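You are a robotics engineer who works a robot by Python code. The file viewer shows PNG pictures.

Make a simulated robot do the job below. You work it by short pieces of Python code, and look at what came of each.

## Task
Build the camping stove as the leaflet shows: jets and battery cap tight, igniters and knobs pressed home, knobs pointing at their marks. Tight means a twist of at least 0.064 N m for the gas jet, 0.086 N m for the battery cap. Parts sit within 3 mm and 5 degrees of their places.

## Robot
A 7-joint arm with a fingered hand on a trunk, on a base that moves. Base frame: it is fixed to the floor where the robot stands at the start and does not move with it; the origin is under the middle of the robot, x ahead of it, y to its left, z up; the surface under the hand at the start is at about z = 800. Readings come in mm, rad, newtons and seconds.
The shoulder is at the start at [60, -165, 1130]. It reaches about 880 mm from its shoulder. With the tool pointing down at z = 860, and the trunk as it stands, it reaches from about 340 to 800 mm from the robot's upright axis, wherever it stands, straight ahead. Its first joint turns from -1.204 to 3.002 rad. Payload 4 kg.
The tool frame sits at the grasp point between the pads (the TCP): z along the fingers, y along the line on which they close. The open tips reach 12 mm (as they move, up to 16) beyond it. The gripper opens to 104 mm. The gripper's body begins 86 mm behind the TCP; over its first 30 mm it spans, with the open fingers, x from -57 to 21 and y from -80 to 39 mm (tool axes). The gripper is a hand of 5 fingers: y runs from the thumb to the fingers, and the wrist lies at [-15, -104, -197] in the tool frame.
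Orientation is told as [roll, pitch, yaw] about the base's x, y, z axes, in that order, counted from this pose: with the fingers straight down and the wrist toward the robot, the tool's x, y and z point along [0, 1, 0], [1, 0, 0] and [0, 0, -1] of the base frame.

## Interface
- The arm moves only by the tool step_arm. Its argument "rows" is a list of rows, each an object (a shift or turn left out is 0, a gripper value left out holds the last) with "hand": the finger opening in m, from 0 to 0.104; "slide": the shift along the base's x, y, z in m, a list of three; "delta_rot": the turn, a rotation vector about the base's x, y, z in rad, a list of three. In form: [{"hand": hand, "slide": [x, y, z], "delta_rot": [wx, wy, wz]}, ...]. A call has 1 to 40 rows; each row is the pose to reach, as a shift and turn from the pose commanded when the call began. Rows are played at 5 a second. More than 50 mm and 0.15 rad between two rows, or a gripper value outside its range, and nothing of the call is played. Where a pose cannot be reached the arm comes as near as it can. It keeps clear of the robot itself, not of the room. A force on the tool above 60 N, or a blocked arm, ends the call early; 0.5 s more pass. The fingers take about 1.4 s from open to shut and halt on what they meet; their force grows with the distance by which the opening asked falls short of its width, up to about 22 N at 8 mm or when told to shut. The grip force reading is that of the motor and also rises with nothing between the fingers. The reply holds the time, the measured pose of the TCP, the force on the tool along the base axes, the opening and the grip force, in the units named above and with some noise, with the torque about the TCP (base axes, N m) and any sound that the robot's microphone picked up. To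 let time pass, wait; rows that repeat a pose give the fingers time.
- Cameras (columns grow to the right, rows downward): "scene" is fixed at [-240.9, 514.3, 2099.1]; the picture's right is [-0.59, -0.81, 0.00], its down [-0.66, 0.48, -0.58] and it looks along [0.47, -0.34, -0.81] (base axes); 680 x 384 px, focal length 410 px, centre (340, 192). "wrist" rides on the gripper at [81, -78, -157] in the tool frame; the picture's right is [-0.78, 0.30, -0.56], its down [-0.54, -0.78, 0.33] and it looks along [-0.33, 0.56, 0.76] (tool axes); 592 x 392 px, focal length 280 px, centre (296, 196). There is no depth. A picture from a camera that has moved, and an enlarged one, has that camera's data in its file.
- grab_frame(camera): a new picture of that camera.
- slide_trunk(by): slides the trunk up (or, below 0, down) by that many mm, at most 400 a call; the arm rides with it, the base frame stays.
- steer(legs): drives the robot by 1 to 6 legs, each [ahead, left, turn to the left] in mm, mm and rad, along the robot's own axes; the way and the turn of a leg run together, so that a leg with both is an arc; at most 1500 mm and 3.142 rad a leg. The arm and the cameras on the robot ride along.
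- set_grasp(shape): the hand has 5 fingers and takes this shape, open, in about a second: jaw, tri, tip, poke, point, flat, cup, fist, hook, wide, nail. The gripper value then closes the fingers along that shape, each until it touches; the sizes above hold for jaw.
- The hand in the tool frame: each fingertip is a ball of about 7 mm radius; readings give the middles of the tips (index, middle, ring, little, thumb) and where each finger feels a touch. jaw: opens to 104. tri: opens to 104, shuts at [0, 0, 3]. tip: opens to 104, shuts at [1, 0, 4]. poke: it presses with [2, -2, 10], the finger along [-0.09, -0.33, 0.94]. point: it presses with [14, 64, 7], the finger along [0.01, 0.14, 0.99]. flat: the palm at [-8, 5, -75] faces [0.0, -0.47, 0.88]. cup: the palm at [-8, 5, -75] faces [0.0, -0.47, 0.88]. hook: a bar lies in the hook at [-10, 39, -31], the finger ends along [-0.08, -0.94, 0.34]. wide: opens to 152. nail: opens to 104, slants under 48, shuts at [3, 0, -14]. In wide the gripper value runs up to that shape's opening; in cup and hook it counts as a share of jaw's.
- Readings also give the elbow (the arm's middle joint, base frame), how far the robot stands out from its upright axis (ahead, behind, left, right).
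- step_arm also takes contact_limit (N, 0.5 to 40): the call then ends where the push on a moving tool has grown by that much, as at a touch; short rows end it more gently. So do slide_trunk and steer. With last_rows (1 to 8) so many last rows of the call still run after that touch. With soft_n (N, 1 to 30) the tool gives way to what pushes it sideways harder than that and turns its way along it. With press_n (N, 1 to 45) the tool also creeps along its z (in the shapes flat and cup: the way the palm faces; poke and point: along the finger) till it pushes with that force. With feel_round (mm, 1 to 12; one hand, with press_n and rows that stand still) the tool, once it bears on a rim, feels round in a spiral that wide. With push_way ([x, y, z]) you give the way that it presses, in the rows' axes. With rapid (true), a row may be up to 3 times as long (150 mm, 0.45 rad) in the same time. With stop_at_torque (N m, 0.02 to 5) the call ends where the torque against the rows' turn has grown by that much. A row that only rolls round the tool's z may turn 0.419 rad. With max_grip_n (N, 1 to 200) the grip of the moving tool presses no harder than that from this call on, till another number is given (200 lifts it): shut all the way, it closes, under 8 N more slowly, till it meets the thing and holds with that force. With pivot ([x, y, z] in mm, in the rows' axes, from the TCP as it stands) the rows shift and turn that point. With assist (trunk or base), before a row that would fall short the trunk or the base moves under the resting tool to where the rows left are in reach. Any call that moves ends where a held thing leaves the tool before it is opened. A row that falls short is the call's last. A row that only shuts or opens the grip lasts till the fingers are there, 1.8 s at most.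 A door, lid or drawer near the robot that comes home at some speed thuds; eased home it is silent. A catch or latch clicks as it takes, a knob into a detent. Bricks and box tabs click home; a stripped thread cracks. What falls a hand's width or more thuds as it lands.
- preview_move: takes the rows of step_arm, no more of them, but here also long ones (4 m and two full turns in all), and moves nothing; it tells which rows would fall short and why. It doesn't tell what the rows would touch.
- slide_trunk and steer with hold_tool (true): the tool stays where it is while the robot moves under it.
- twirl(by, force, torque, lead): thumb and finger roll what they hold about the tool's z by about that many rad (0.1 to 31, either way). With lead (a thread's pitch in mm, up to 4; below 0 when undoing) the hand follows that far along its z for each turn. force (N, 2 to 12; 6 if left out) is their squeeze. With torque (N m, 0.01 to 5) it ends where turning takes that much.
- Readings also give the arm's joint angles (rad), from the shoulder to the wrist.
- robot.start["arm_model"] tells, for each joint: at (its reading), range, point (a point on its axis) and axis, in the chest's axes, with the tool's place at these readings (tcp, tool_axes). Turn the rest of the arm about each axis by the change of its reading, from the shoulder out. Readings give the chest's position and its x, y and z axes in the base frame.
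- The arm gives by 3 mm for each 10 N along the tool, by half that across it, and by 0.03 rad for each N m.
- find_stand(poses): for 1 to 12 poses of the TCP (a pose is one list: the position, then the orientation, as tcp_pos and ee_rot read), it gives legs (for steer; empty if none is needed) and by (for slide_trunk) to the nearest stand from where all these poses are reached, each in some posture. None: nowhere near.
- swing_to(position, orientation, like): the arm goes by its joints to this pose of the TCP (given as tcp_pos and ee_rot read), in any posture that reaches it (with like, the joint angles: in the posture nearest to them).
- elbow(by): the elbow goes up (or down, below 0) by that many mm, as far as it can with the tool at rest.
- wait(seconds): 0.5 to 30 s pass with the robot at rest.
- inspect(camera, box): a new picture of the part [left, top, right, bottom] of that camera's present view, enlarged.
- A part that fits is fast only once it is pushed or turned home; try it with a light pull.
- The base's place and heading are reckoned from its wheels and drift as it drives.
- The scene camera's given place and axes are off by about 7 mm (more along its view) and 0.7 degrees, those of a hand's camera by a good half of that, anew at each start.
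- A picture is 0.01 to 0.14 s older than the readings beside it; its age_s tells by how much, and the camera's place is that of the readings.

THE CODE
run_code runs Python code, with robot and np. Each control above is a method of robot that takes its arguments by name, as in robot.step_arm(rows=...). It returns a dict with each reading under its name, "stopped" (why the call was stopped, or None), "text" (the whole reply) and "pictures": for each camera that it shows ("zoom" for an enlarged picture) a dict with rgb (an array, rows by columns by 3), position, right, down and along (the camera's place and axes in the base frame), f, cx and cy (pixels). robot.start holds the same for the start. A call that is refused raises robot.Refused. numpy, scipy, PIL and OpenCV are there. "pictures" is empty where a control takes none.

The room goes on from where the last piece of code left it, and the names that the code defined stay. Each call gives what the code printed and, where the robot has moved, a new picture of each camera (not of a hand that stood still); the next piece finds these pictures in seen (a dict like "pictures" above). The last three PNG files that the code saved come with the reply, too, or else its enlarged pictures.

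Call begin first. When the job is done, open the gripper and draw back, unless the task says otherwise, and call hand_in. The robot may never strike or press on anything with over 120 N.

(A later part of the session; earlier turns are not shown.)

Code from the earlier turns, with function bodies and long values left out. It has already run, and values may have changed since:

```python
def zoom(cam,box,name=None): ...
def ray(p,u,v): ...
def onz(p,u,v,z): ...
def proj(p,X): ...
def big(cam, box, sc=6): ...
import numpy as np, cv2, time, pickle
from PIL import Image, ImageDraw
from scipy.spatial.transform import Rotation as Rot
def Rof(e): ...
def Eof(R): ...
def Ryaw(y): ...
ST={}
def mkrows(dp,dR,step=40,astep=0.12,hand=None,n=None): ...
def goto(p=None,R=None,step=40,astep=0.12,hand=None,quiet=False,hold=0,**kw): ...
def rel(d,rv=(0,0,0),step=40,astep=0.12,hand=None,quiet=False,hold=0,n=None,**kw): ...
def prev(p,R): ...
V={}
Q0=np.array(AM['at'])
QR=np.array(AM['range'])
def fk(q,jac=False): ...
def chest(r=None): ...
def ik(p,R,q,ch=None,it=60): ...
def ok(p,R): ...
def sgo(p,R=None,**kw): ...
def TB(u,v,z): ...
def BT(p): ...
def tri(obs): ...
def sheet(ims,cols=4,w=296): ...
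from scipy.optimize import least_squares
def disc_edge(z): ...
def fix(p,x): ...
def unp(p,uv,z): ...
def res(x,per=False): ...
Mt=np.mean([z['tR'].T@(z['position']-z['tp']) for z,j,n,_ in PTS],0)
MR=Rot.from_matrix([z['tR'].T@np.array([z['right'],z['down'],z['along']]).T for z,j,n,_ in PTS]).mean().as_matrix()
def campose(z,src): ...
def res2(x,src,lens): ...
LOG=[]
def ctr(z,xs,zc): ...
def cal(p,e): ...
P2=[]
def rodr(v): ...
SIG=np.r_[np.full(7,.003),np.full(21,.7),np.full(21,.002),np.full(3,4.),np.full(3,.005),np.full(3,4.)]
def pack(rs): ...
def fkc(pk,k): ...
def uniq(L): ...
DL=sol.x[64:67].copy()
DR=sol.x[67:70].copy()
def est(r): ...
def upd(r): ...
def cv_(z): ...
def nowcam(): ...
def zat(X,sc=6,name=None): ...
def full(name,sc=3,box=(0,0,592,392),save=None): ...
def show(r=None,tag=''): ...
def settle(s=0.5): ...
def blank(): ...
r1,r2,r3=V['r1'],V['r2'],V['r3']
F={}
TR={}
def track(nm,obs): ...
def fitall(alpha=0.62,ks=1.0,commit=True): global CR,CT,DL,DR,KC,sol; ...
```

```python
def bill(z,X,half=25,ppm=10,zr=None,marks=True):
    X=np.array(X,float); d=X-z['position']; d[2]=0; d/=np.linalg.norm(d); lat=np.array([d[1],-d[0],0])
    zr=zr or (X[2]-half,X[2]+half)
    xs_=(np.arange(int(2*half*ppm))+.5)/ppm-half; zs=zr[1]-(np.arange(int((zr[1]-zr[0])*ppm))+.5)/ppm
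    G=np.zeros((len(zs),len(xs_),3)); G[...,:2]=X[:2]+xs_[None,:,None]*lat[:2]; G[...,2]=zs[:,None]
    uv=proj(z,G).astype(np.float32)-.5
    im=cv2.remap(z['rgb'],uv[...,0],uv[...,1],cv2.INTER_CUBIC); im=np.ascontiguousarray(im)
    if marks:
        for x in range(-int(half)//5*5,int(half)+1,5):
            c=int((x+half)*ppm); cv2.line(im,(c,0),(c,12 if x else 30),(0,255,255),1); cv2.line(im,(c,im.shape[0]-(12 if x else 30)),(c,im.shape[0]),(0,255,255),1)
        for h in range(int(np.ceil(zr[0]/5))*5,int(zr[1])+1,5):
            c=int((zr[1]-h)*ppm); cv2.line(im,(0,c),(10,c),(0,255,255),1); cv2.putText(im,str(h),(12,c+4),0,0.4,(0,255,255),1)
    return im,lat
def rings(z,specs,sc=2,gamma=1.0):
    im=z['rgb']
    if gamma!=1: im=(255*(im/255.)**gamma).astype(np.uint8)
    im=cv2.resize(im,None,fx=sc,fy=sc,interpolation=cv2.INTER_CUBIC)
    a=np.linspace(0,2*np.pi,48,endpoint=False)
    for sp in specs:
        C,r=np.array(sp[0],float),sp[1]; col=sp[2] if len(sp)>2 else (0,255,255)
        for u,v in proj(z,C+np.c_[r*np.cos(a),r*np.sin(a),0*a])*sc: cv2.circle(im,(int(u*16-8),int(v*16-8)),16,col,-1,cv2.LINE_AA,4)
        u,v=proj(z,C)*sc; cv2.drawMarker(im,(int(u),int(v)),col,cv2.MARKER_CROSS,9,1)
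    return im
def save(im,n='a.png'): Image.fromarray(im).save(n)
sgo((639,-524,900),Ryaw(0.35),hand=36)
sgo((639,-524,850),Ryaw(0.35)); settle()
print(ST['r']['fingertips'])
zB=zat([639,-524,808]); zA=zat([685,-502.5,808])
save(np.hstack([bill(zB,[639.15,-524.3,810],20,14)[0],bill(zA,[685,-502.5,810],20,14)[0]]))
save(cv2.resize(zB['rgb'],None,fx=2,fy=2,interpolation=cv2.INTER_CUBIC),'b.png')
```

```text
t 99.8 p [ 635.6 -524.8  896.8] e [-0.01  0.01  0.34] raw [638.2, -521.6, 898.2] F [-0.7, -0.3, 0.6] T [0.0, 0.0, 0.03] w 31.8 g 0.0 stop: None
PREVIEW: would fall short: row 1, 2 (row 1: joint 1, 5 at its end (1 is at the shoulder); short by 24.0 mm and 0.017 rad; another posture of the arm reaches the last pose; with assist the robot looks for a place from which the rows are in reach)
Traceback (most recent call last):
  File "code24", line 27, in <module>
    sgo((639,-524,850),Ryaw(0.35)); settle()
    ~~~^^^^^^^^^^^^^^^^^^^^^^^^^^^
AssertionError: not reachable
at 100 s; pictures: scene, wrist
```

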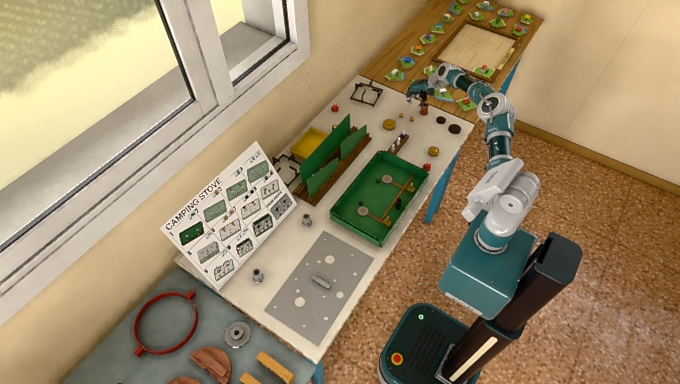

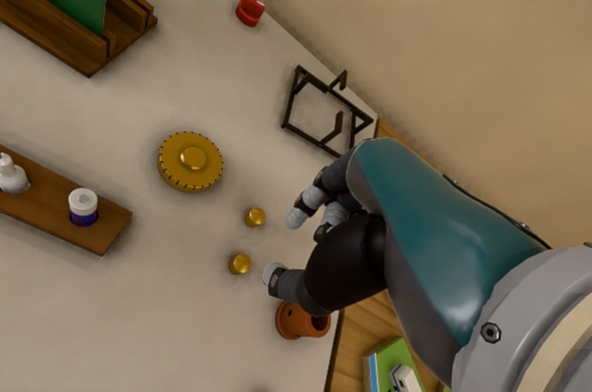

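```python
settle(); show(); print(ST['r']['joint angles'],ST['r']['elbow'])
rng=np.random.default_rng(0)
def postures(p,R,dz=0,n=14,ch=None):
    c,C=ch or chest(); c=c+[0,0,dz]; out=[]
    seeds=[np.array(ST['r']['joint angles']),Q0]+[QR[:,0]+rng.random(7)*(QR[:,1]-QR[:,0]) for _ in range(n)]
    for s_ in seeds:
        q,e,m,j,pts=ik(p,R,s_,(c,C))
        if e<1.5 and not any(np.abs(q-o[0]).max()<0.3 for o in out): out.append((q,m,j,pts[3]))
    out.sort(key=lambda o:-o[1]); return out
for dz in [0,-100,-200]:
    for nm,p in [('jetB',(639,-524,810)),('jetA',(685,-502,810)),('DL',DL),('DR',DR)]:
        print(dz,nm)
        for o in postures(p,Ryaw(0.35),dz)[:3]: print('    ',o[0],round(o[1],2),o[2],o[3].round(0))
```

```text
t 100.3 p [ 636.6 -524.   898.2] e [-0.    0.    0.34] raw [638.4, -521.4, 898.3] F [0.19, 0.0, -0.15] T [0.04, -0.01, 0.02] w 36.2 g 0.1 stop: None
[-1.138, 2.035, 0.421, 0.705, 2.815, -0.787, -0.909] [247.0, -466.9, 1183.9]
0 jetB
     [ 0.93  0.89  0.09  0.45 -2.24  1.16  2.23] 0.41 4 [ 263. -423. 1019.]
     [ 1.37  1.09 -1.86  0.45 -0.64  0.84  2.18] 0.41 4 [ 260. -454. 1090.]
     [ 1.2   1.09 -1.37  0.45  2.11 -0.9  -0.89] 0.41 4 [ 255. -456. 1072.]
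0 jetA
0 DL
     [ 0.68  0.84 -0.95  2.2   0.48 -1.49  1.07] 0.32 4 [ 234. -409.  952.]
     [ 1.57  0.9  -1.99  2.2   0.63 -1.16  1.59] 0.32 4 [ 300. -400. 1123.]
     [ 1.51  0.92 -1.92  2.2  -2.52  1.19 -1.59] 0.32 4 [ 297. -405. 1111.]
0 DR
     [ 0.93  1.4  -1.26  2.08  0.8  -0.89  0.93] 0.43 4 [ 176. -526. 1090.]
     [ 1.47  1.4  -1.85  2.09  0.79 -0.82  1.02] 0.43 4 [ 185. -522. 1118.]
     [ 1.47  1.4  -1.85  2.09 -2.35  0.82 -2.12] 0.43 4 [ 185. -523. 1118.]
-100 jetB
     [1.63 0.61 1.81 0.62 1.95 1.26 1.79] 0.58 4 [ 325. -344. 1041.]
     [ 1.02  0.97 -0.02  0.62 -2.22  1.34  2.38] 0.58 4 [ 261. -440.  946.]
     [ 1.57  1.2  -1.68  0.62  2.08 -0.98 -0.73] 0.58 4 [ 240. -479. 1028.]
-100 jetA
-100 DL
     [ 0.99  0.87 -0.97  2.27  0.76 -1.65  1.12] 0.25 4 [ 274. -403.  913.]
     [ 1.64  0.97 -1.71  2.27  0.91 -1.33  1.4 ] 0.25 4 [ 289. -418. 1043.]
     [-0.92  2.38  0.74  2.27  0.97 -0.97  1.69] 0.19 2 [ 277. -377. 1174.]
-100 DR
     [ 0.32  1.18 -0.17  2.15  0.97 -1.38  0.6 ] 0.36 4 [ 165. -509.  910.]
     [-0.44  1.96  0.18  2.15  1.12 -0.71  1.05] 0.36 4 [ 178. -506. 1142.]
     [ 0.96  1.44 -0.98  2.15  1.06 -1.11  0.78] 0.36 4 [ 168. -532. 1005.]
-200 jetB
     [1.89 0.63 1.88 0.57 1.62 1.29 1.89] 0.53 4 [ 312. -355. 1008.]
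     [ 1.48  1.12 -0.87  0.57  1.4  -1.33 -0.65] 0.53 4 [ 255. -463.  929.]
     [ 1.43  1.11 -0.73  0.57 -1.84  1.36  2.48] 0.52 7 [ 258. -460.  923.]
-200 jetA
-200 DL
     [ 1.69  0.96 -1.41  2.23  1.16 -1.54  1.26] 0.28 4 [ 290. -415.  959.]
     [ 2.08  0.94 -1.86  2.23  1.25 -1.31  1.34] 0.28 4 [ 271. -419. 1032.]
     [ 2.05  0.95 -1.83  2.23 -1.89  1.33 -1.81] 0.28 4 [ 273. -419. 1026.]
-200 DR
     [-0.33  1.84  0.46  2.12  1.42 -1.04  0.77] 0.39 4 [ 159. -525. 1019.]
     [-0.14  2.09  0.12  2.12  1.53 -0.77  0.81] 0.39 4 [ 143. -498. 1097.]
     [ 0.91  1.33 -0.55  2.12 -1.91  1.46 -2.48] 0.39 4 [ 190. -516.  889.]
at 100 s; pictures: scene, wrist
```

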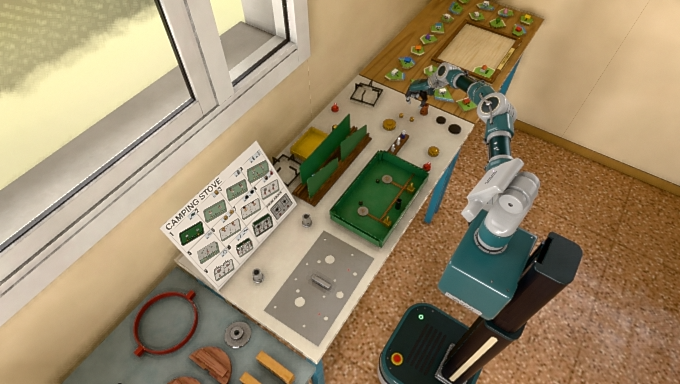

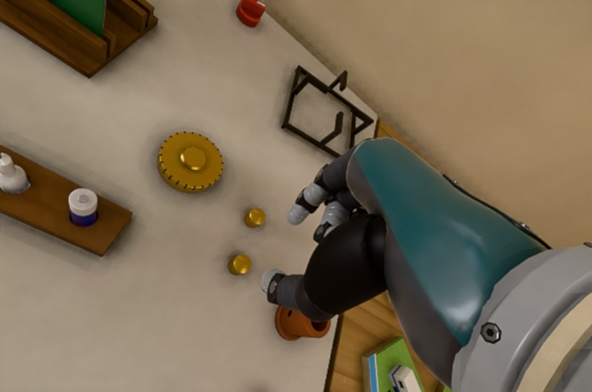

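```python
sgo((560,-450,980),Ryaw(0.35))
sgo(TB(330,-350,1000),Ryaw(0.35))
print(ST['r']['joint angles'])
r=upd(robot.steer(legs=[[0,-190,0]])); show(); print(r['robot x, y, heading'])
r=upd(robot.slide_trunk(by=-50)); show(); print(r['joint angles'],r['trunk travel left (down, up)'])
for nm,p in [('jetB',(639,-524,810)),('jetA',(685,-502,810)),('DL',DL),('DR',DR)]:
    print(nm,prev(p,Ryaw(0.35))['text'].split('\n')[0])
```

```text
t 102.2 p [ 560.6 -449.4  979.7] e [0.   0.01 0.35] raw [560.8, -447.5, 980.9] F [0.3, -0.3, 0.6] T [0.0, -0.01, 0.0] w 36.5 g 0.1 stop: None
 t 104.8 p [ 432.1 -214.3 1002.3] e [ 0.01 -0.    0.35] raw [432.9, -214.5, 1001.2] F [0.1, 0.1, -0.6] T [0.02, -0.04, -0.01] w 36.5 g 0.0 stop: None
[-0.143, 2.48, -0.141, 2.175, 1.646, -0.328, 0.89]
 t 107.3 p [ 494.8 -391.4 1001.9] e [ 0.   -0.01  0.35] raw [498.0, -392.9, 1001.4] F [0.9, -0.4, -0.3] T [-0.01, 0.02, 0.04] w 36.5 g 0.1 stop: None
[-48.2, -276.8, 0.343]
 t 108.5 p [ 494.7 -391.5  951.8] e [ 0.   -0.01  0.35] raw [498.2, -391.5, 951.5] F [0.9, 0.5, -0.1] T [-0.07, 0.01, 0.0] w 36.5 g 0.0 stop: None
[-0.148, 2.491, -0.145, 2.18, 1.609, -0.316, 0.929] [-575.0, 335.0]
jetB every row is in reach
jetA every row is in reach
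DL would fall short: row 7, 8, 9 (row 7: joint 1, 2 at its end (1 is at the shoulder); short by 26.0 mm and 0.0 rad; another posture of the arm reaches the last pose; with assist the robot looks for a place from which the rows are in reach)
DR every row is in reach
at 108 s; pictures: scene, wrist
```

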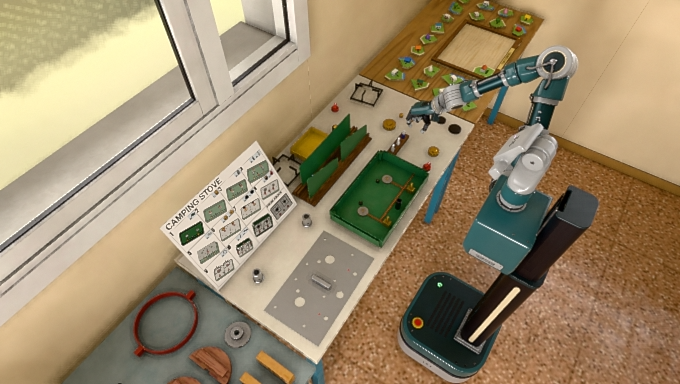

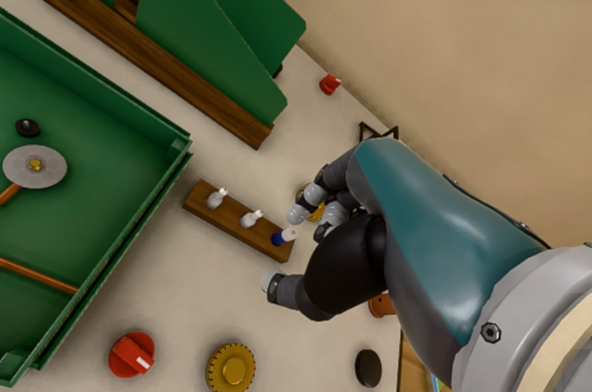

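```python
sgo((639,-524,900),Ryaw(0.35),hand=36)
sgo((639,-524,850),Ryaw(0.35)); settle(); show()
print(ST['r']['fingertips'],ST['r']['joint angles'])
zB=zat([639,-524,808]); zA=zat([685,-502.5,808])
save(np.hstack([bill(zB,[639.15,-524.3,810],20,14)[0],bill(zA,[685,-502.5,810],20,14)[0]]))
save(cv2.resize(zB['rgb'],None,fx=2,fy=2,interpolation=cv2.INTER_CUBIC),'b.png')
```

```text
t 110.2 p [ 638.2 -525.2  898. ] e [0.   0.01 0.34] raw [641.6, -523.9, 897.5] F [-0.2, -0.8, 0.0] T [0.01, 0.04, 0.0] w 36.5 g 0.0 stop: None
 t 111.1 p [ 638.  -524.2  849.5] e [-0.   -0.01  0.35] raw [641.6, -523.5, 849.3] F [0.0, 0.7, 0.8] T [-0.01, -0.01, -0.02] w 36.5 g 0.1 stop: None
 t 111.6 p [ 639.2 -523.7  850.3] e [-0.   -0.01  0.35] raw [642.6, -522.9, 849.9] F [0.15, -0.18, 0.29] T [0.04, 0.03, -0.01] w 36.5 g 0.0 stop: None
[[0.2, 25.0, 3.7], [-8.9, -4.1, -47.0], [-25.6, -6.5, -55.4], [-36.0, -8.5, -61.7], [0.4, -25.6, 2.4]] [-0.651, 2.016, 0.18, 1.531, 1.925, -0.445, 0.082]
at 112 s; pictures: scene, wrist, a.png, b.png
```

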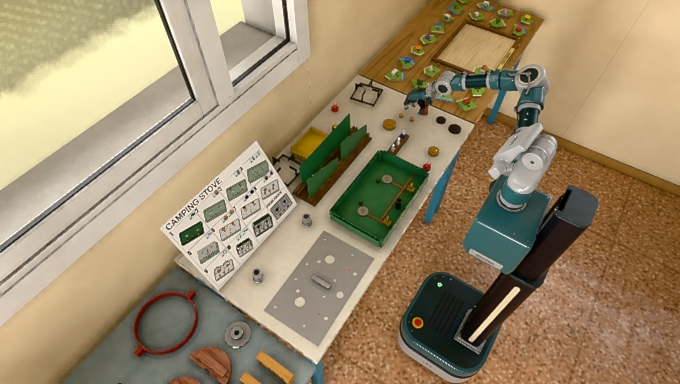

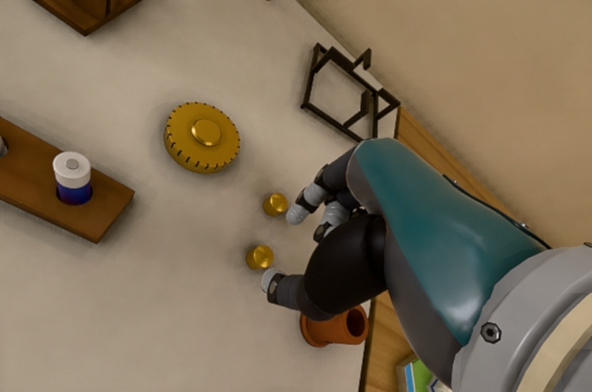

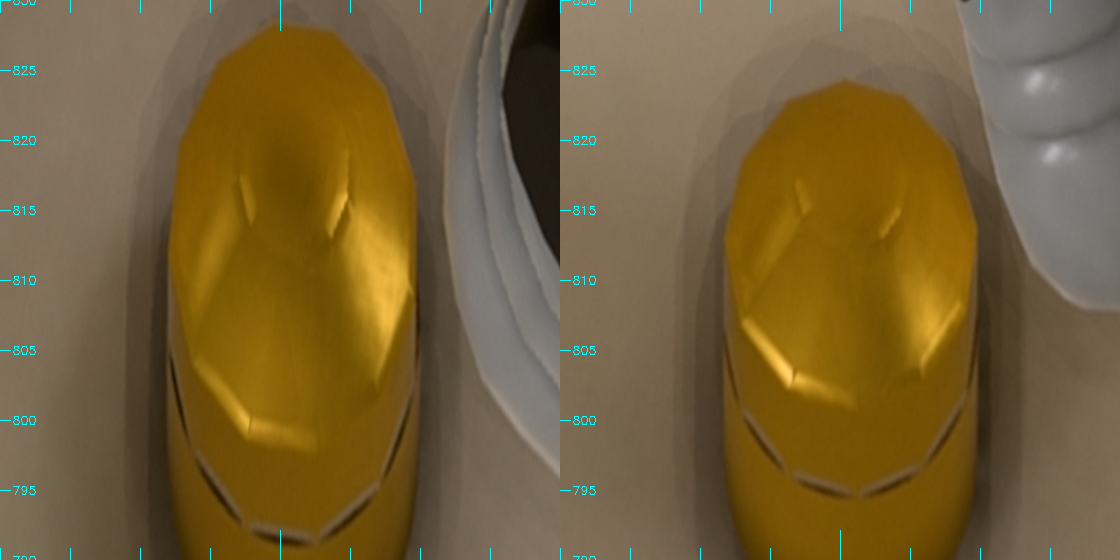

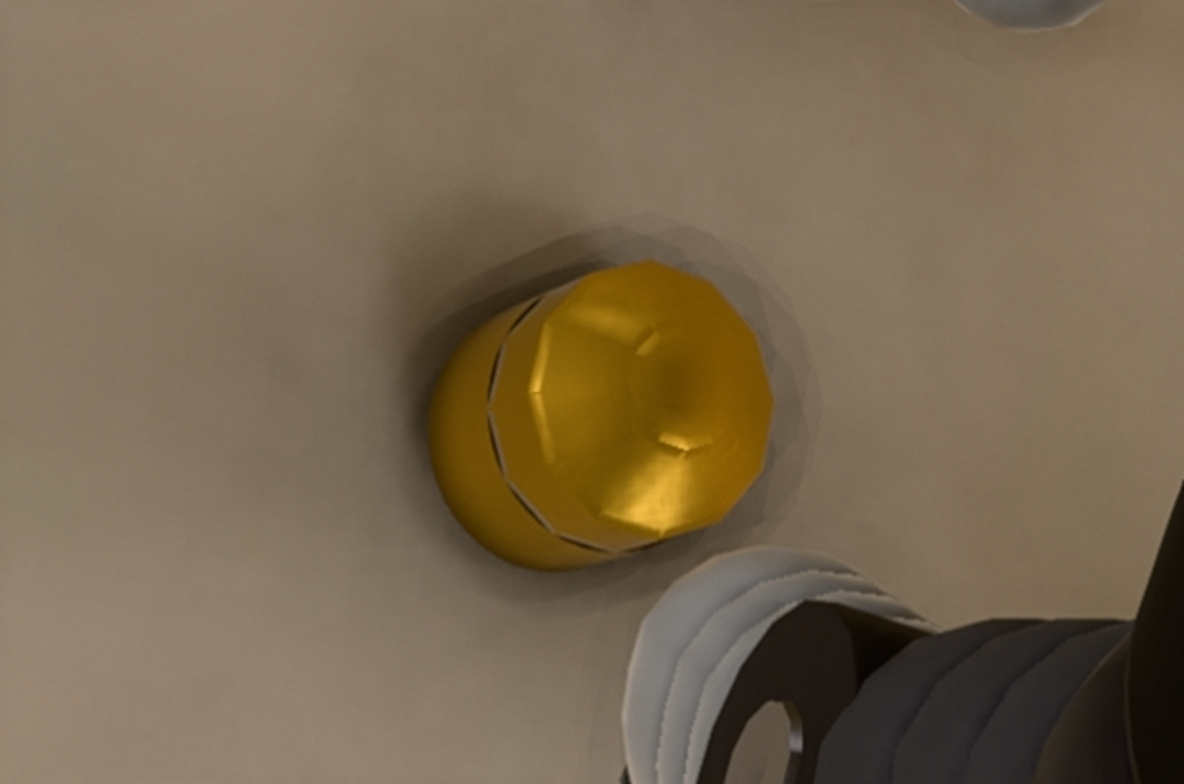

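```python
def fitring(z,pts,zh,sc=2,r=None):
    P=unp(z,np.array(pts,float)/sc,zh)
    if r is None:
        f=least_squares(lambda y:np.linalg.norm(P[:,:2]-y[:2],axis=1)-y[2],[*P[:,:2].mean(0),10])
    else: f=least_squares(lambda y:np.linalg.norm(P[:,:2]-y[:2],axis=1)-r,[*P[:,:2].mean(0)])
    return f.x,round(f.fun.std(),2)
bot=[(429,420),(440,375),(470,335),(445,490),(480,542),(540,570),(580,567)]
top=[(650,261),(712,283),(757,335),(773,402),(762,468),(720,520),(660,535),(600,515),(552,460),(535,393),(548,325),(590,278)]
for h in (798,800,802): print(h,fitring(zB,bot,h))
for h in (811,813,815): print(h,fitring(zB,top,h))
```

```text
798 (array([ 639.62, -525.49,    9.  ]), np.float64(0.09))
800 (array([ 638.64, -525.04,    8.91]), np.float64(0.09))
802 (array([ 637.67, -524.6 ,    8.83]), np.float64(0.09))
811 (array([ 640.69, -526.06,    8.9 ]), np.float64(0.06))
813 (array([ 639.63, -525.59,    8.81]), np.float64(0.06))
815 (array([ 638.58, -525.11,    8.72]), np.float64(0.06))
at 112 s; pictures: none, as the robot has not moved
```

```python
goto((639,-525.3,825),Ryaw(0.35)); settle(); show()
r=rel((0,0,-20),step=1,contact_limit=2); settle(); show(); print(ST['r']['fingertips'])
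zB2=zat([639,-525,808]); save(cv2.resize(zB2['rgb'],None,fx=2,fy=2,interpolation=cv2.INTER_CUBIC),'b.png')
```

```text
t 112.4 p [ 638.7 -526.6  824.7] e [-0.    0.    0.35] raw [641.5, -524.7, 824.8] F [0.3, 0.1, 0.1] T [-0.05, -0.02, 0.0] w 36.5 g 0.0 stop: None
 t 112.9 p [ 638.8 -526.1  824.3] e [0.   0.01 0.35] raw [641.7, -524.7, 824.6] F [0.13, -0.25, 0.04] T [0.0, 0.0, 0.02] w 36.5 g 0.1 stop: None
 t 116.8 p [ 639.7 -525.7  811.9] e [0.   0.01 0.35] raw [644.1, -524.9, 812.0] F [-0.5, 0.3, 0.4] T [-0.02, -0.03, -0.02] w 37.1 g 0.0 stop: stopped in row 17: the force on the tool changed by as much as was asked; the commanded pose now lies on the row's line, as far along as the tool got
    | touch: [[2.0, 26.5, 12.4], -, -, -, -]
    | stopped in row 17: the force on the tool changed by as much as was asked; the commanded pose now lies on the row's line, as far along as the tool got
 t 117.3 p [ 640.1 -525.8  813. ] e [-0.    0.    0.35] raw [642.6, -525.5, 811.9] F [-0.33, 0.07, 0.88] T [0.0, -0.07, 0.03] w 34.2 g 0.0 stop: None
    | touch: [[2.5, 27.6, 12.6], -, -, -, -]
[[0.7, 24.7, 5.3], [-8.9, -4.1, -47.0], [-25.6, -6.5, -55.4], [-36.0, -8.5, -61.7], [0.4, -25.6, 2.4]]
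at 117 s; pictures: scene, wrist, b.png
```

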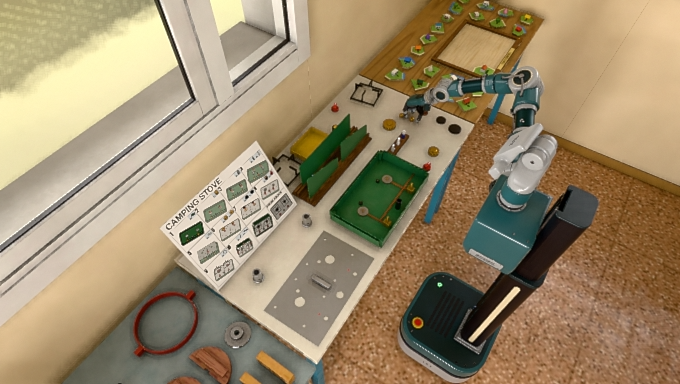

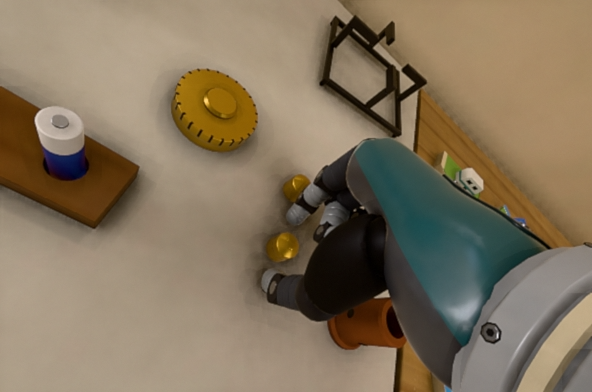

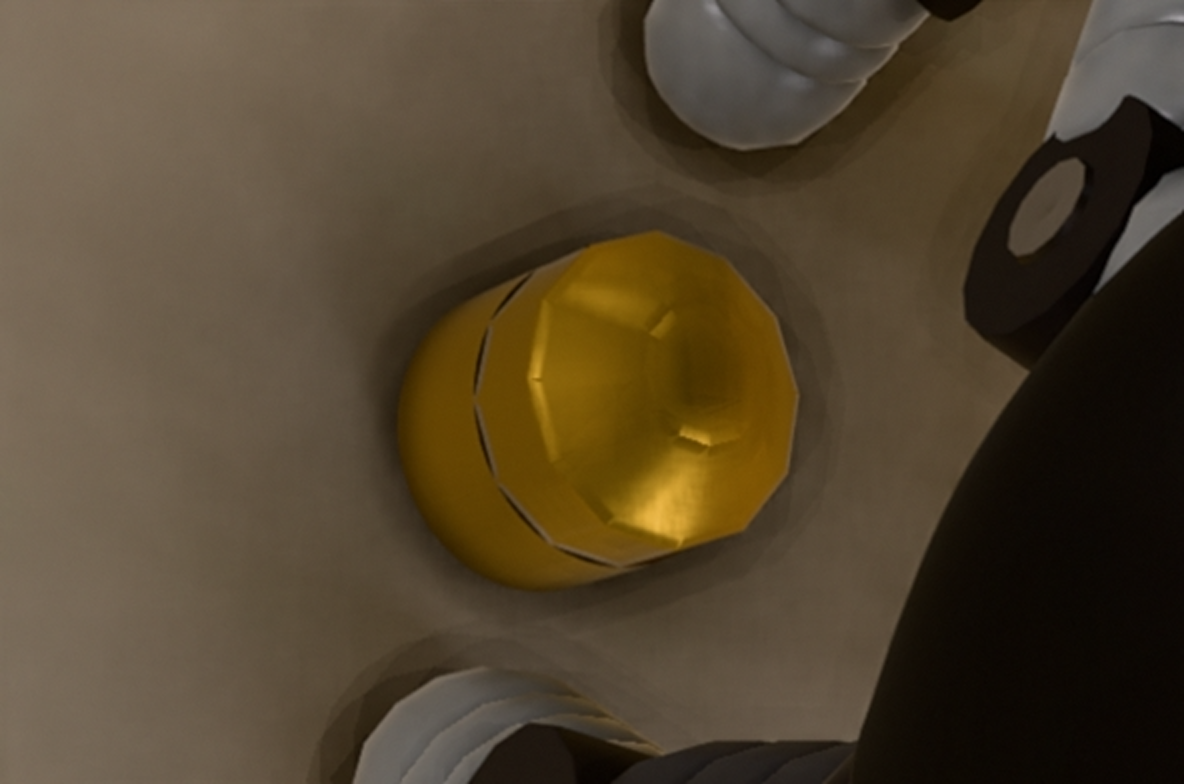

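```python
bot=[(399,420),(412,365),(450,318),(412,495),(460,560),(530,590),(580,585)]
top=[(657,231),(725,257),(778,320),(799,397),(789,470),(746,530),(680,545),(610,520),(553,455),(532,378),(545,303),(590,248)]
print(fitring(zB2,bot,800),fitring(zB2,top,815),fitring(zB2,top,814),ST['p'])
def grip(w=0,n=None,rows=1,quiet=False):
    kw={} if n is None else dict(max_grip_n=n)
    r=upd(robot.step_arm(rows=[{'hand':w/1000}]*rows,**kw))
    if not quiet: show(r); print('    tips',r['fingertips'][0],r['fingertips'][4])
    return r
goto((639.2,-525.4,814.7),Ryaw(0.35)); 
grip(24); 
```

```text
(array([ 638.24, -525.61,    8.76]), np.float64(0.05)) (array([ 638.53, -525.61,    8.83]), np.float64(0.07)) (array([ 639.16, -525.9 ,    8.89]), np.float64(0.07)) [ 640.07 -525.79  812.96]
 t 117.9 p [ 638.2 -526.   812.8] e [0.   0.01 0.35] raw [641.9, -524.2, 813.9] F [0.1, -0.2, 0.0] T [0.0, 0.02, 0.0] w 38.0 g 0.0 stop: None
 t 119.2 p [ 638.4 -525.6  813.3] e [0.   0.01 0.35] raw [642.1, -523.8, 814.1] F [-0.05, -0.08, -0.22] T [-0.04, -0.03, 0.0] w 24.2 g 0.1 stop: None
    | touch: [[-0.5, 10.5, 3.1], -, -, -, [1.3, -7.9, 2.7]]
    tips [0.7, 15.8, 3.3] [0.3, -15.0, 2.9]
at 119 s; pictures: scene, wrist
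```

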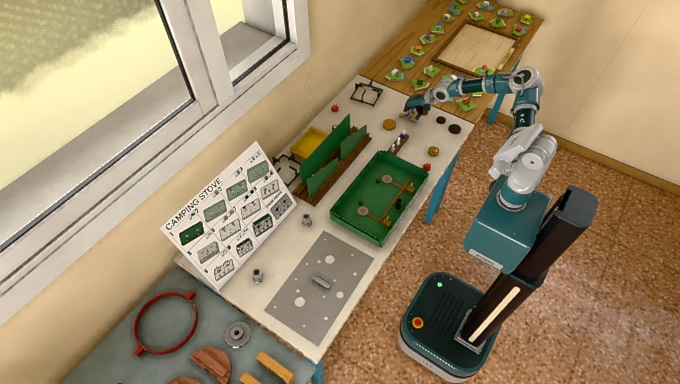

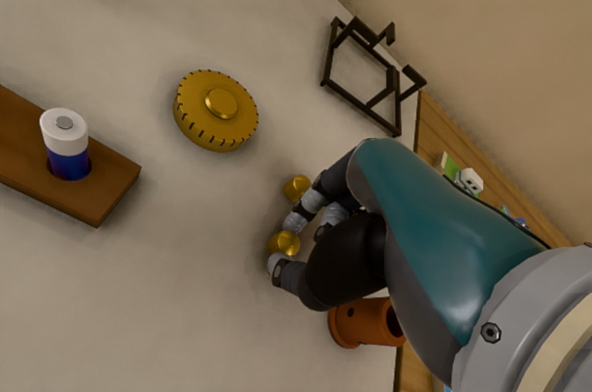

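```python
settle(); show(); print(ST['r']['fingertips'])
zB3=zat([639,-525,808]); save(cv2.resize(zB3['rgb'],None,fx=2,fy=2,interpolation=cv2.INTER_CUBIC),'b.png')
```

```text
t 119.7 p [ 639.1 -526.4  813.5] e [-0.    0.01  0.35] raw [642.2, -523.9, 813.9] F [-0.28, -0.52, -0.09] T [0.0, 0.01, 0.0] w 25.5 g 0.1 stop: None
[[0.0, 19.8, 3.6], [-8.9, -4.0, -47.6], [-25.1, -7.4, -55.5], [-35.8, -8.1, -62.5], [0.5, -20.0, 2.4]]
at 120 s; pictures: scene, wrist, b.png
```

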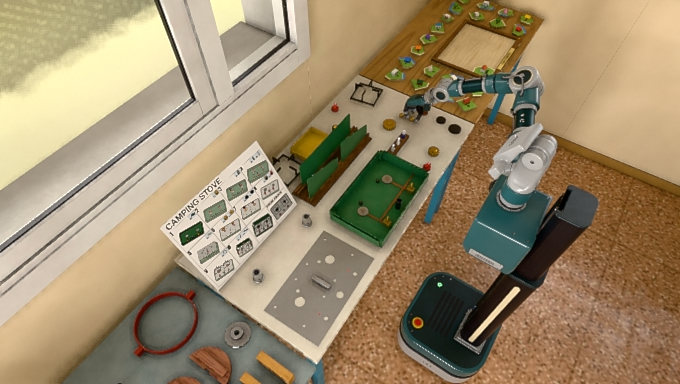

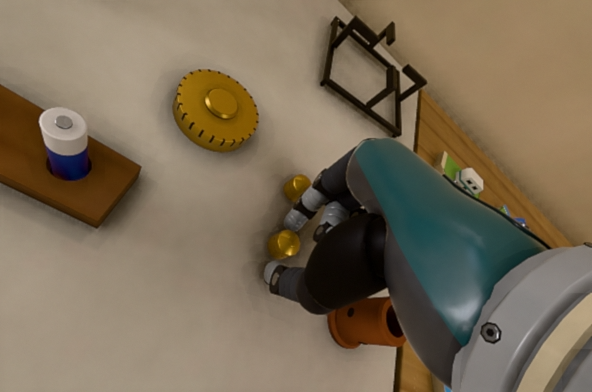

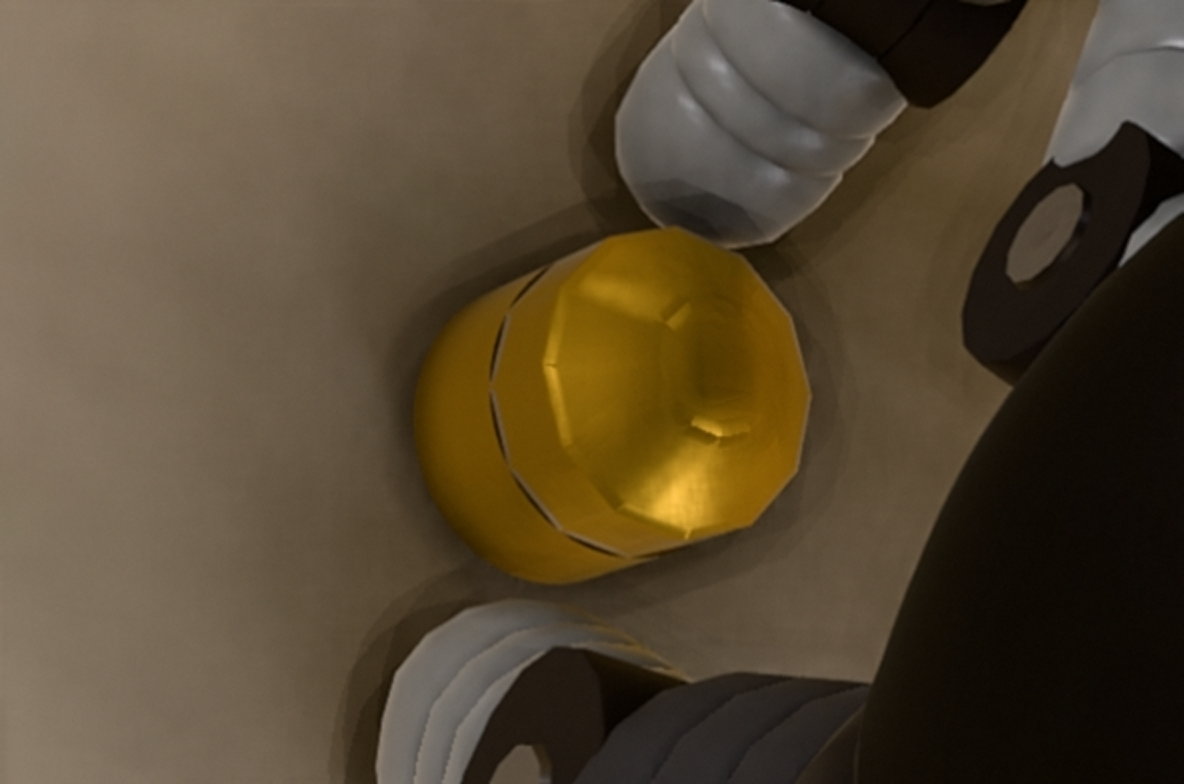

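```python
rel((0,0,0.8),quiet=True)
grip(0,10); settle(); show(); print(ST['r']['fingertips'])
zg=zat([639,-525,808])
rel((0,0,30),step=8); settle(); show()
def ztool(off=(0,0,5),sc=6): return zat(ST['p']+ST['R']@np.array(off,float),sc)
zh=ztool(); 
def up2(z,g=1.0): 
    im=z['rgb']
    if g!=1: im=(255*(im/255.)**g).astype(np.uint8)
    return cv2.resize(im,None,fx=2,fy=2,interpolation=cv2.INTER_CUBIC)
save(up2(zg),'a.png'); save(up2(zh),'b.png')
```

```text
t 121.5 p [ 638.8 -525.5  814.1] e [0.   0.01 0.35] raw [643.0, -524.4, 815.1] F [-0.25, -0.03, 0.08] T [-0.01, 0.02, 0.01] w 14.5 g 10.5 stop: None
    | touch: [[-0.1, 9.9, 4.5], -, -, -, [-0.1, -8.3, 3.9]]
    tips [0.3, 14.2, 3.6] [0.0, -12.3, 3.3]
 t 122.0 p [ 638.8 -525.5  814.1] e [0.   0.01 0.35] raw [643.0, -524.4, 815.2] F [-0.05, 0.07, -0.05] T [-0.01, -0.03, -0.02] w 14.1 g 10.3 stop: None
    | touch: [[-0.2, 10.2, 4.0], -, -, -, [0.1, -8.4, 3.3]]
[[0.3, 14.2, 3.6], [-8.6, -2.1, -57.0], [-24.8, -6.0, -64.5], [-37.3, -6.3, -69.2], [0.0, -12.3, 3.3]]
 t 123.3 p [ 639.7 -524.8  844.8] e [0.   0.   0.35] raw [643.4, -524.5, 844.5] F [0.1, 0.0, 0.0] T [-0.01, -0.01, -0.01] w 14.1 g 9.6 stop: None
    | touch: [[-0.2, 10.3, 4.8], -, -, -, [-0.4, -8.4, 2.5]]
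 t 123.8 p [ 639.3 -525.4  844. ] e [0.   0.01 0.35] raw [643.4, -524.5, 844.5] F [-0.11, -0.08, -0.33] T [0.01, 0.01, 0.03] w 14.1 g 10.1 stop: None
    | touch: [[0.5, 9.8, 4.1], -, -, -, [0.6, -7.9, 2.5]]
at 124 s; pictures: scene, wrist, a.png, b.png
```

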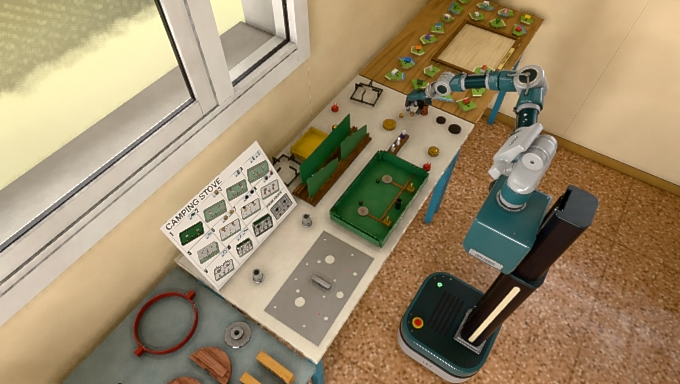

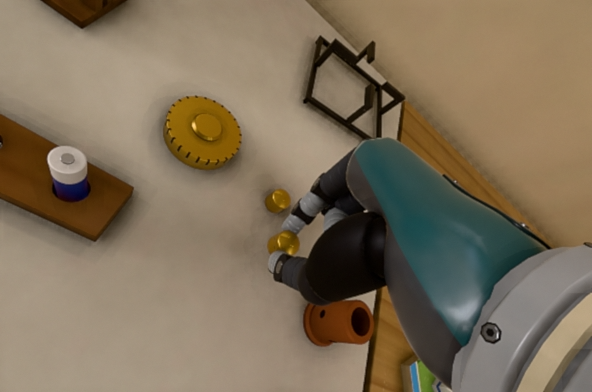

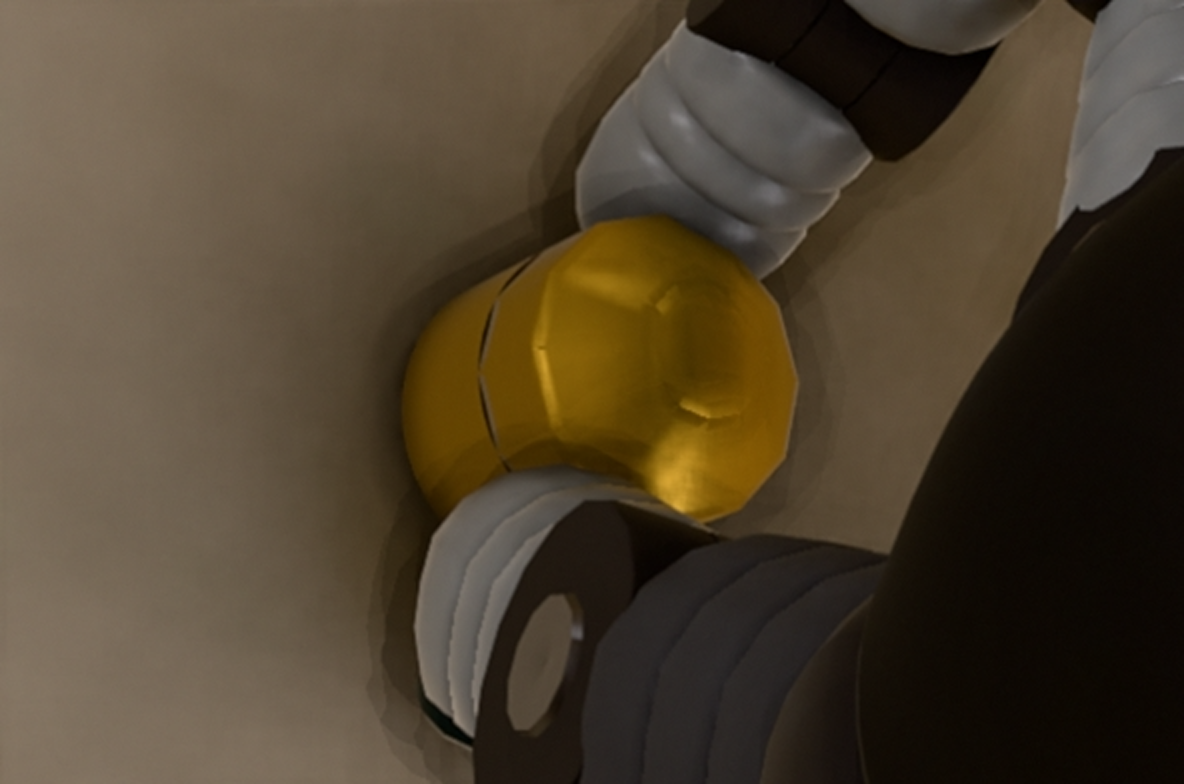

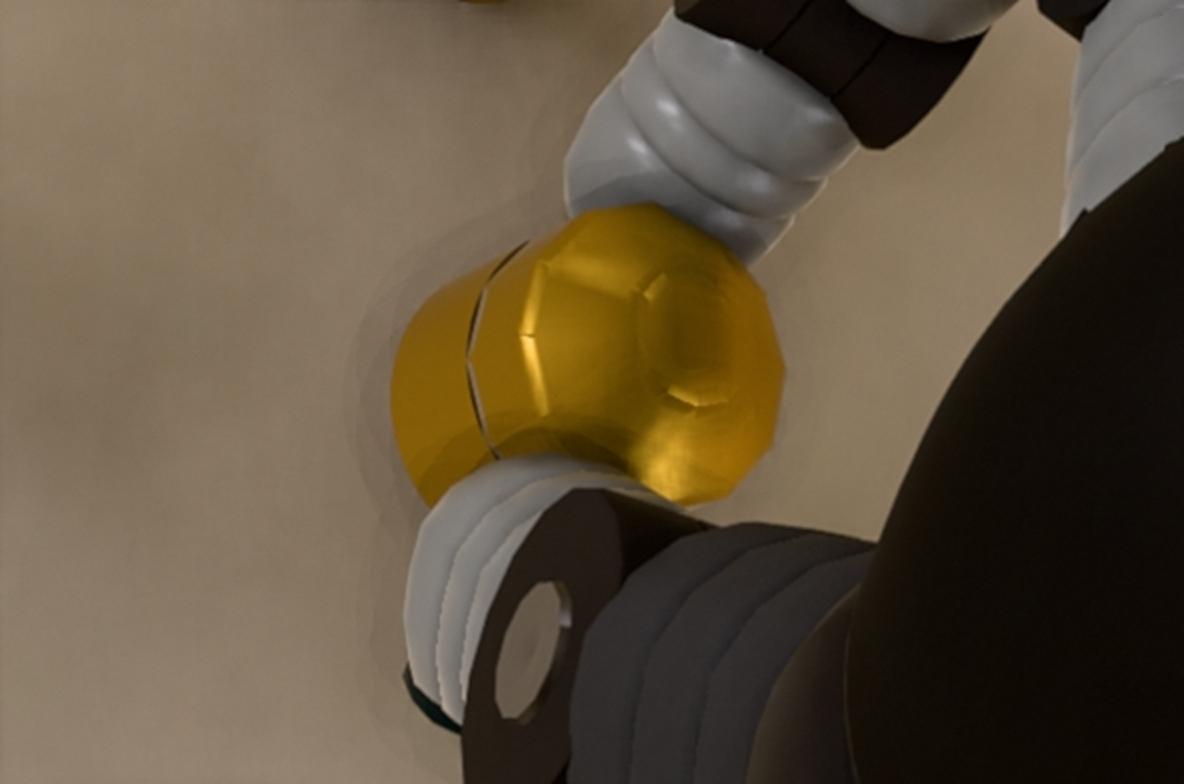

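```python
def intool(z,P): return z['tR'].T@(np.array(P)-z['tp'])
bot=[(391,395),(397,345),(425,300),(465,272),(400,455),(428,503)]
top=[(650,203),(585,211),(543,262),(522,335),(543,413),(715,235),(765,295),(786,370),(773,447),(728,497)]
zb=zh['tp'][2]-14.3
f,e=fitring(zh,bot,zb,r=8.9); print(intool(zh,[*f[:2],zb]),e)
f,e=fitring(zh,top,zb+15); print(intool(zh,[*f[:2],zb+15]),f[2],e)
sgo((639,-525,920),Ryaw(0.35),quiet=True)
sgo((DR[0],DR[1],920),Ryaw(0.35),quiet=True)
sgo((DR[0],DR[1],862),Ryaw(0.35)); settle(); show(); print(ST['r']['joint angles'])
def fitdisc(z,zc=None,r=19.85):
    c_=disc_edge(z); P=unp(z,c_,zc or 816); m=P[:,:2].mean(0)
    if zc is None:
        f=least_squares(lambda y:np.linalg.norm(unp(z,c_,y[2])[:,:2]-y[:2],axis=1)-r,[*m,816],loss='cauchy',f_scale=0.1)
    else: f=least_squares(lambda y:np.linalg.norm(P[:,:2]-y[:2],axis=1)-y[2],[*m,r],loss='cauchy',f_scale=0.1)
    return f.x,np.median(abs(f.fun))
zd=zat(DR+[0,0,5],5); print(fitdisc(zd),fitdisc(zd,816),fitdisc(zd,815)); save(up2(zd))
```

```text
[ 0.01  1.24 14.29] 0.06
[-0.04  1.31 -0.71] 8.797571748759628 0.16
 t 128.2 p [ 440.3 -216.9  861.4] e [0.   0.   0.35] raw [444.0, -216.4, 863.1] F [1.2, -0.2, -1.3] T [-0.02, -0.01, -0.01] w 14.5 g 9.3 stop: None
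    | touch: [[0.5, 10.0, 3.3], -, -, -, [1.1, -7.8, 2.6]]
 t 128.7 p [ 441.4 -216.5  861.7] e [ 0.   -0.    0.35] raw [443.5, -217.0, 863.1] F [-0.32, -0.23, -0.39] T [-0.02, -0.01, -0.01] w 14.5 g 9.8 stop: None
    | touch: [[-0.3, 10.0, 2.7], -, -, -, [1.3, -7.3, 2.4]]
[-0.906, 2.442, 0.717, 2.262, 0.958, -0.944, 1.759]
(array([ 440.74, -217.67,  814.42]), np.float64(3.198009090414704)) (array([ 439.97, -217.31,   19.7 ]), np.float64(3.1739740879296683)) (array([ 440.46, -217.54,   19.79]), np.float64(3.189413442571558))
at 129 s; pictures: scene, wrist, a.png
```

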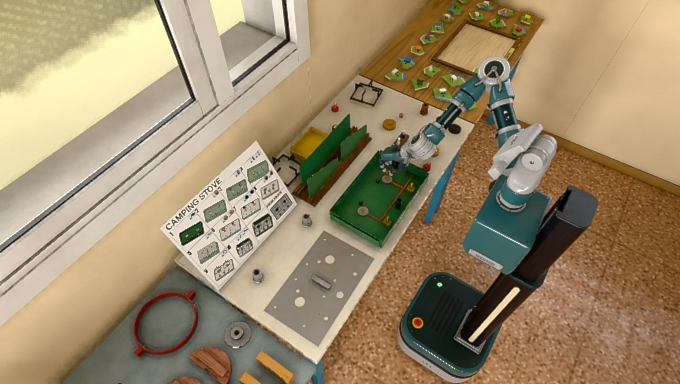

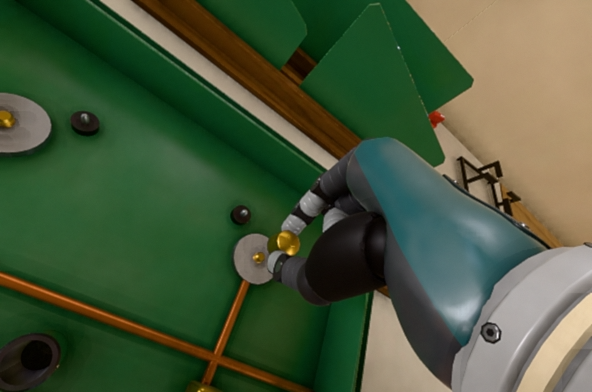

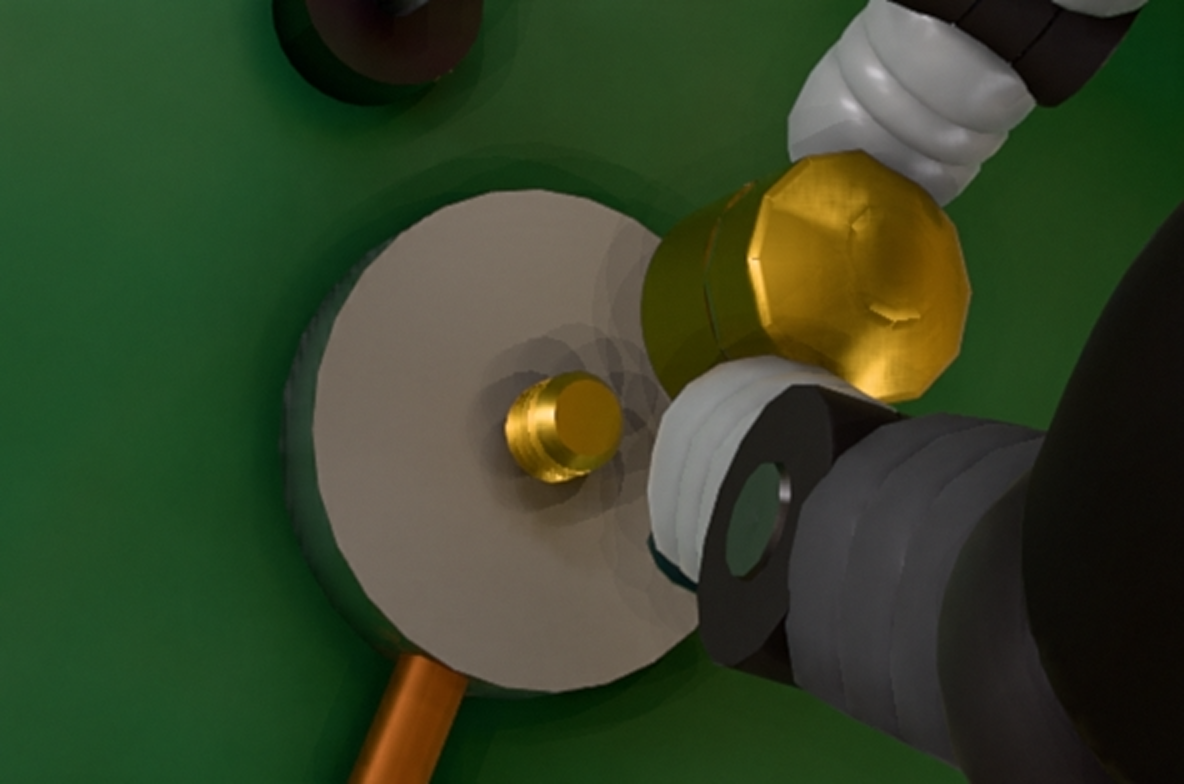

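```python
dp=[(530,190),(420,217),(352,288),(315,410),(325,510),(375,620),(460,675),(555,692),(650,665),(620,212)]
for h in (814,815,816): print(h,fitring(zd,dp,h))
for h in (820,821,822,823,824): print(h,unp(zd,[(588/2,417/2)],h))
save(rings(zd,[((440.5,-217.5,815),19.9),((440.5,-217.5,815),4),((440.5,-217.5,823),3),(zd['tp']+zd['tR']@[0,1.25,14.3],8.9,(255,0,0))]))
```

```text
814 (array([ 440.82, -217.78,   20.13]), np.float64(0.22))
815 (array([ 440.33, -217.56,   20.03]), np.float64(0.22))
816 (array([ 439.85, -217.33,   19.94]), np.float64(0.22))
820 [[ 441.49 -217.96  820.  ]]
821 [[ 440.99 -217.73  821.  ]]
822 [[ 440.48 -217.5   822.  ]]
823 [[ 439.98 -217.27  823.  ]]
824 [[ 439.48 -217.04  824.  ]]
at 129 s; pictures: a.png
```

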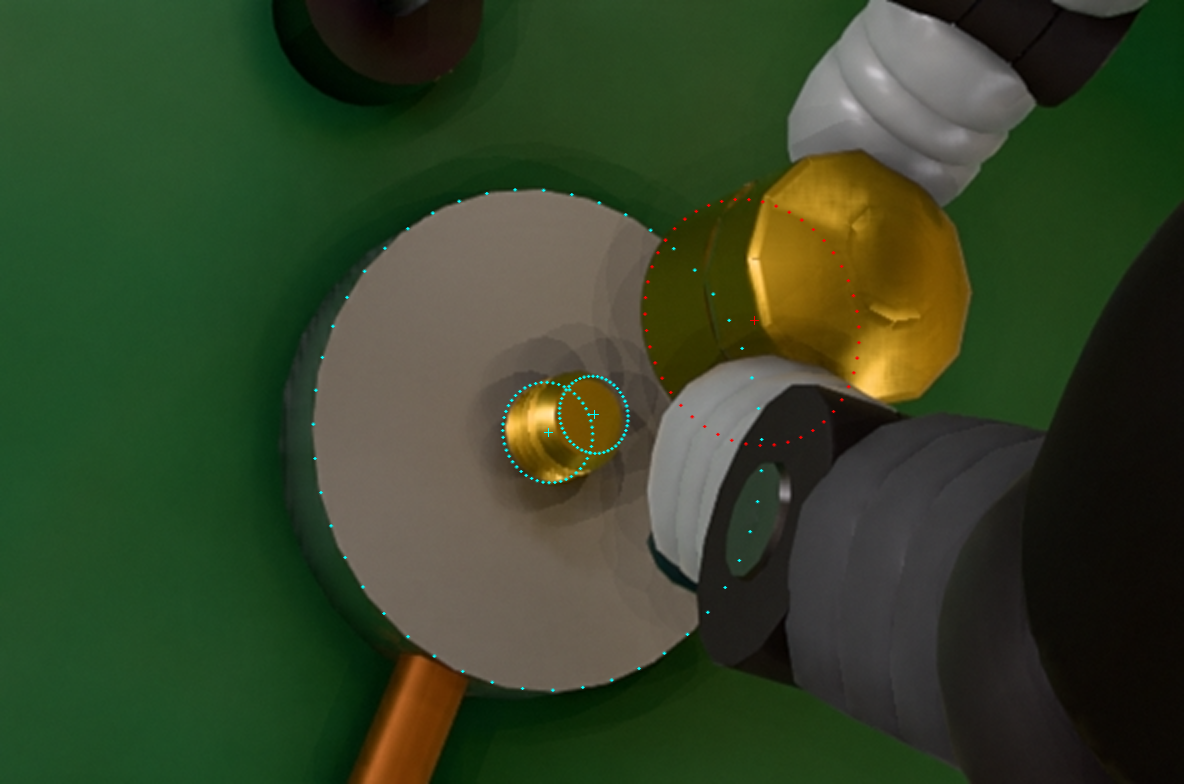

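```python
def servo(X,off=(0,0,0),R=None,tol=0.5,n=4,step=20,**kw):
    X=np.array(X,float); off=np.array(off,float); R=ST['R'] if R is None else R
    for i in range(n):
        e=X-(ST['p']+ST['R']@off); er=Rot.from_matrix(R@ST['R'].T).magnitude()
        if i and np.linalg.norm(e[:2])<tol and abs(e[2])<2*tol and er<0.012: break
        if er>0.006: r=goto(X-R@off,R,step=step,quiet=True,**kw)
        else: r=goto(ST['p']+e,None,step=step,quiet=True,**kw)
        if r['stopped']: break
        settle()
    print('servo',i,'err',X-(ST['p']+ST['R']@off),'rot',Rot.from_matrix(R@ST['R'].T).as_rotvec()*1000,'mrad')
def edges_near(z,C,r,pol=0,w=1.5,ch=None,n=72,minc=6):
    # radial edge search round a horizontal circle; returns image points
    a=np.linspace(0,2*np.pi,n,endpoint=False); rr=np.arange(-w,w+.01,0.05)+r
    G=np.array(C,float)+np.stack([np.cos(a)[:,None]*rr,np.sin(a)[:,None]*rr,np.zeros((n,len(rr)))],-1)
    uv=proj(z,G).astype(np.float32)-.5; im=cv2.GaussianBlur(z['rgb'].astype(np.float32),(0,0),1.0)
    S=cv2.remap(im,uv[...,0],uv[...,1],cv2.INTER_LINEAR,borderMode=cv2.BORDER_REPLICATE)
    D=S[:,6:]-S[:,:-6]
    g=np.linalg.norm(D,axis=-1) if pol==0 else pol*(D@np.array(ch if ch is not None else [.58,.58,.58]))
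    k=g.argmax(1); okk=(g.max(1)>minc)&(k>0)&(k<g.shape[1]-1)
    return (uv[np.arange(n),k+3]+.5)[okk]
def autoring(z,C,r,pol=0,ch=None,w=2.5,free=False,minc=8):
    C=np.array(C,float).copy(); r0=r
    for w_ in (w,1.2,0.7):
        uv=edges_near(z,C,r,pol,w_,ch,minc=minc); P=unp(z,uv,C[2])
        fr=free and w_<w
        f=least_squares(lambda y:np.linalg.norm(P[:,:2]-y[:2],axis=1)-(y[2] if fr else r0),[C[0],C[1],r],loss='cauchy',f_scale=0.15)
        C[:2]=f.x[:2]; r=f.x[2] if fr else r0
    return C,round(r,2),int((abs(f.fun)<0.25).sum())
print(autoring(zd,(440.4,-217.5,815),19.9,-1,(1,0,0),free=True))
JO=np.array([0.0,1.25,14.3])
servo((440.4,-217.5,826),JO,Ryaw(0.35))
zd=zat((440.4,-217.5,820),5); C_,r_,n_=autoring(zd,(440.4,-217.5,815),19.9,-1,(1,0,0)); print(C_,r_,n_, 'jet',ST['p']+ST['R']@JO)
save(rings(zd,[(C_,19.9),(C_+[0,0,7],3),(zd['tp']+zd['tR']@JO,8.9,(255,0,0))]))
```

```text
(array([ 440.46, -217.55,  815.  ]), np.float64(19.92), 51)
servo 3 err [-0.57 -0.09 -0.19] rot [-4.28 -0.45  0.89] mrad
[ 440.62 -217.45  815.  ] 19.9 44 jet [ 440.97 -217.41  826.19]
at 133 s; pictures: scene, wrist, a.png
```

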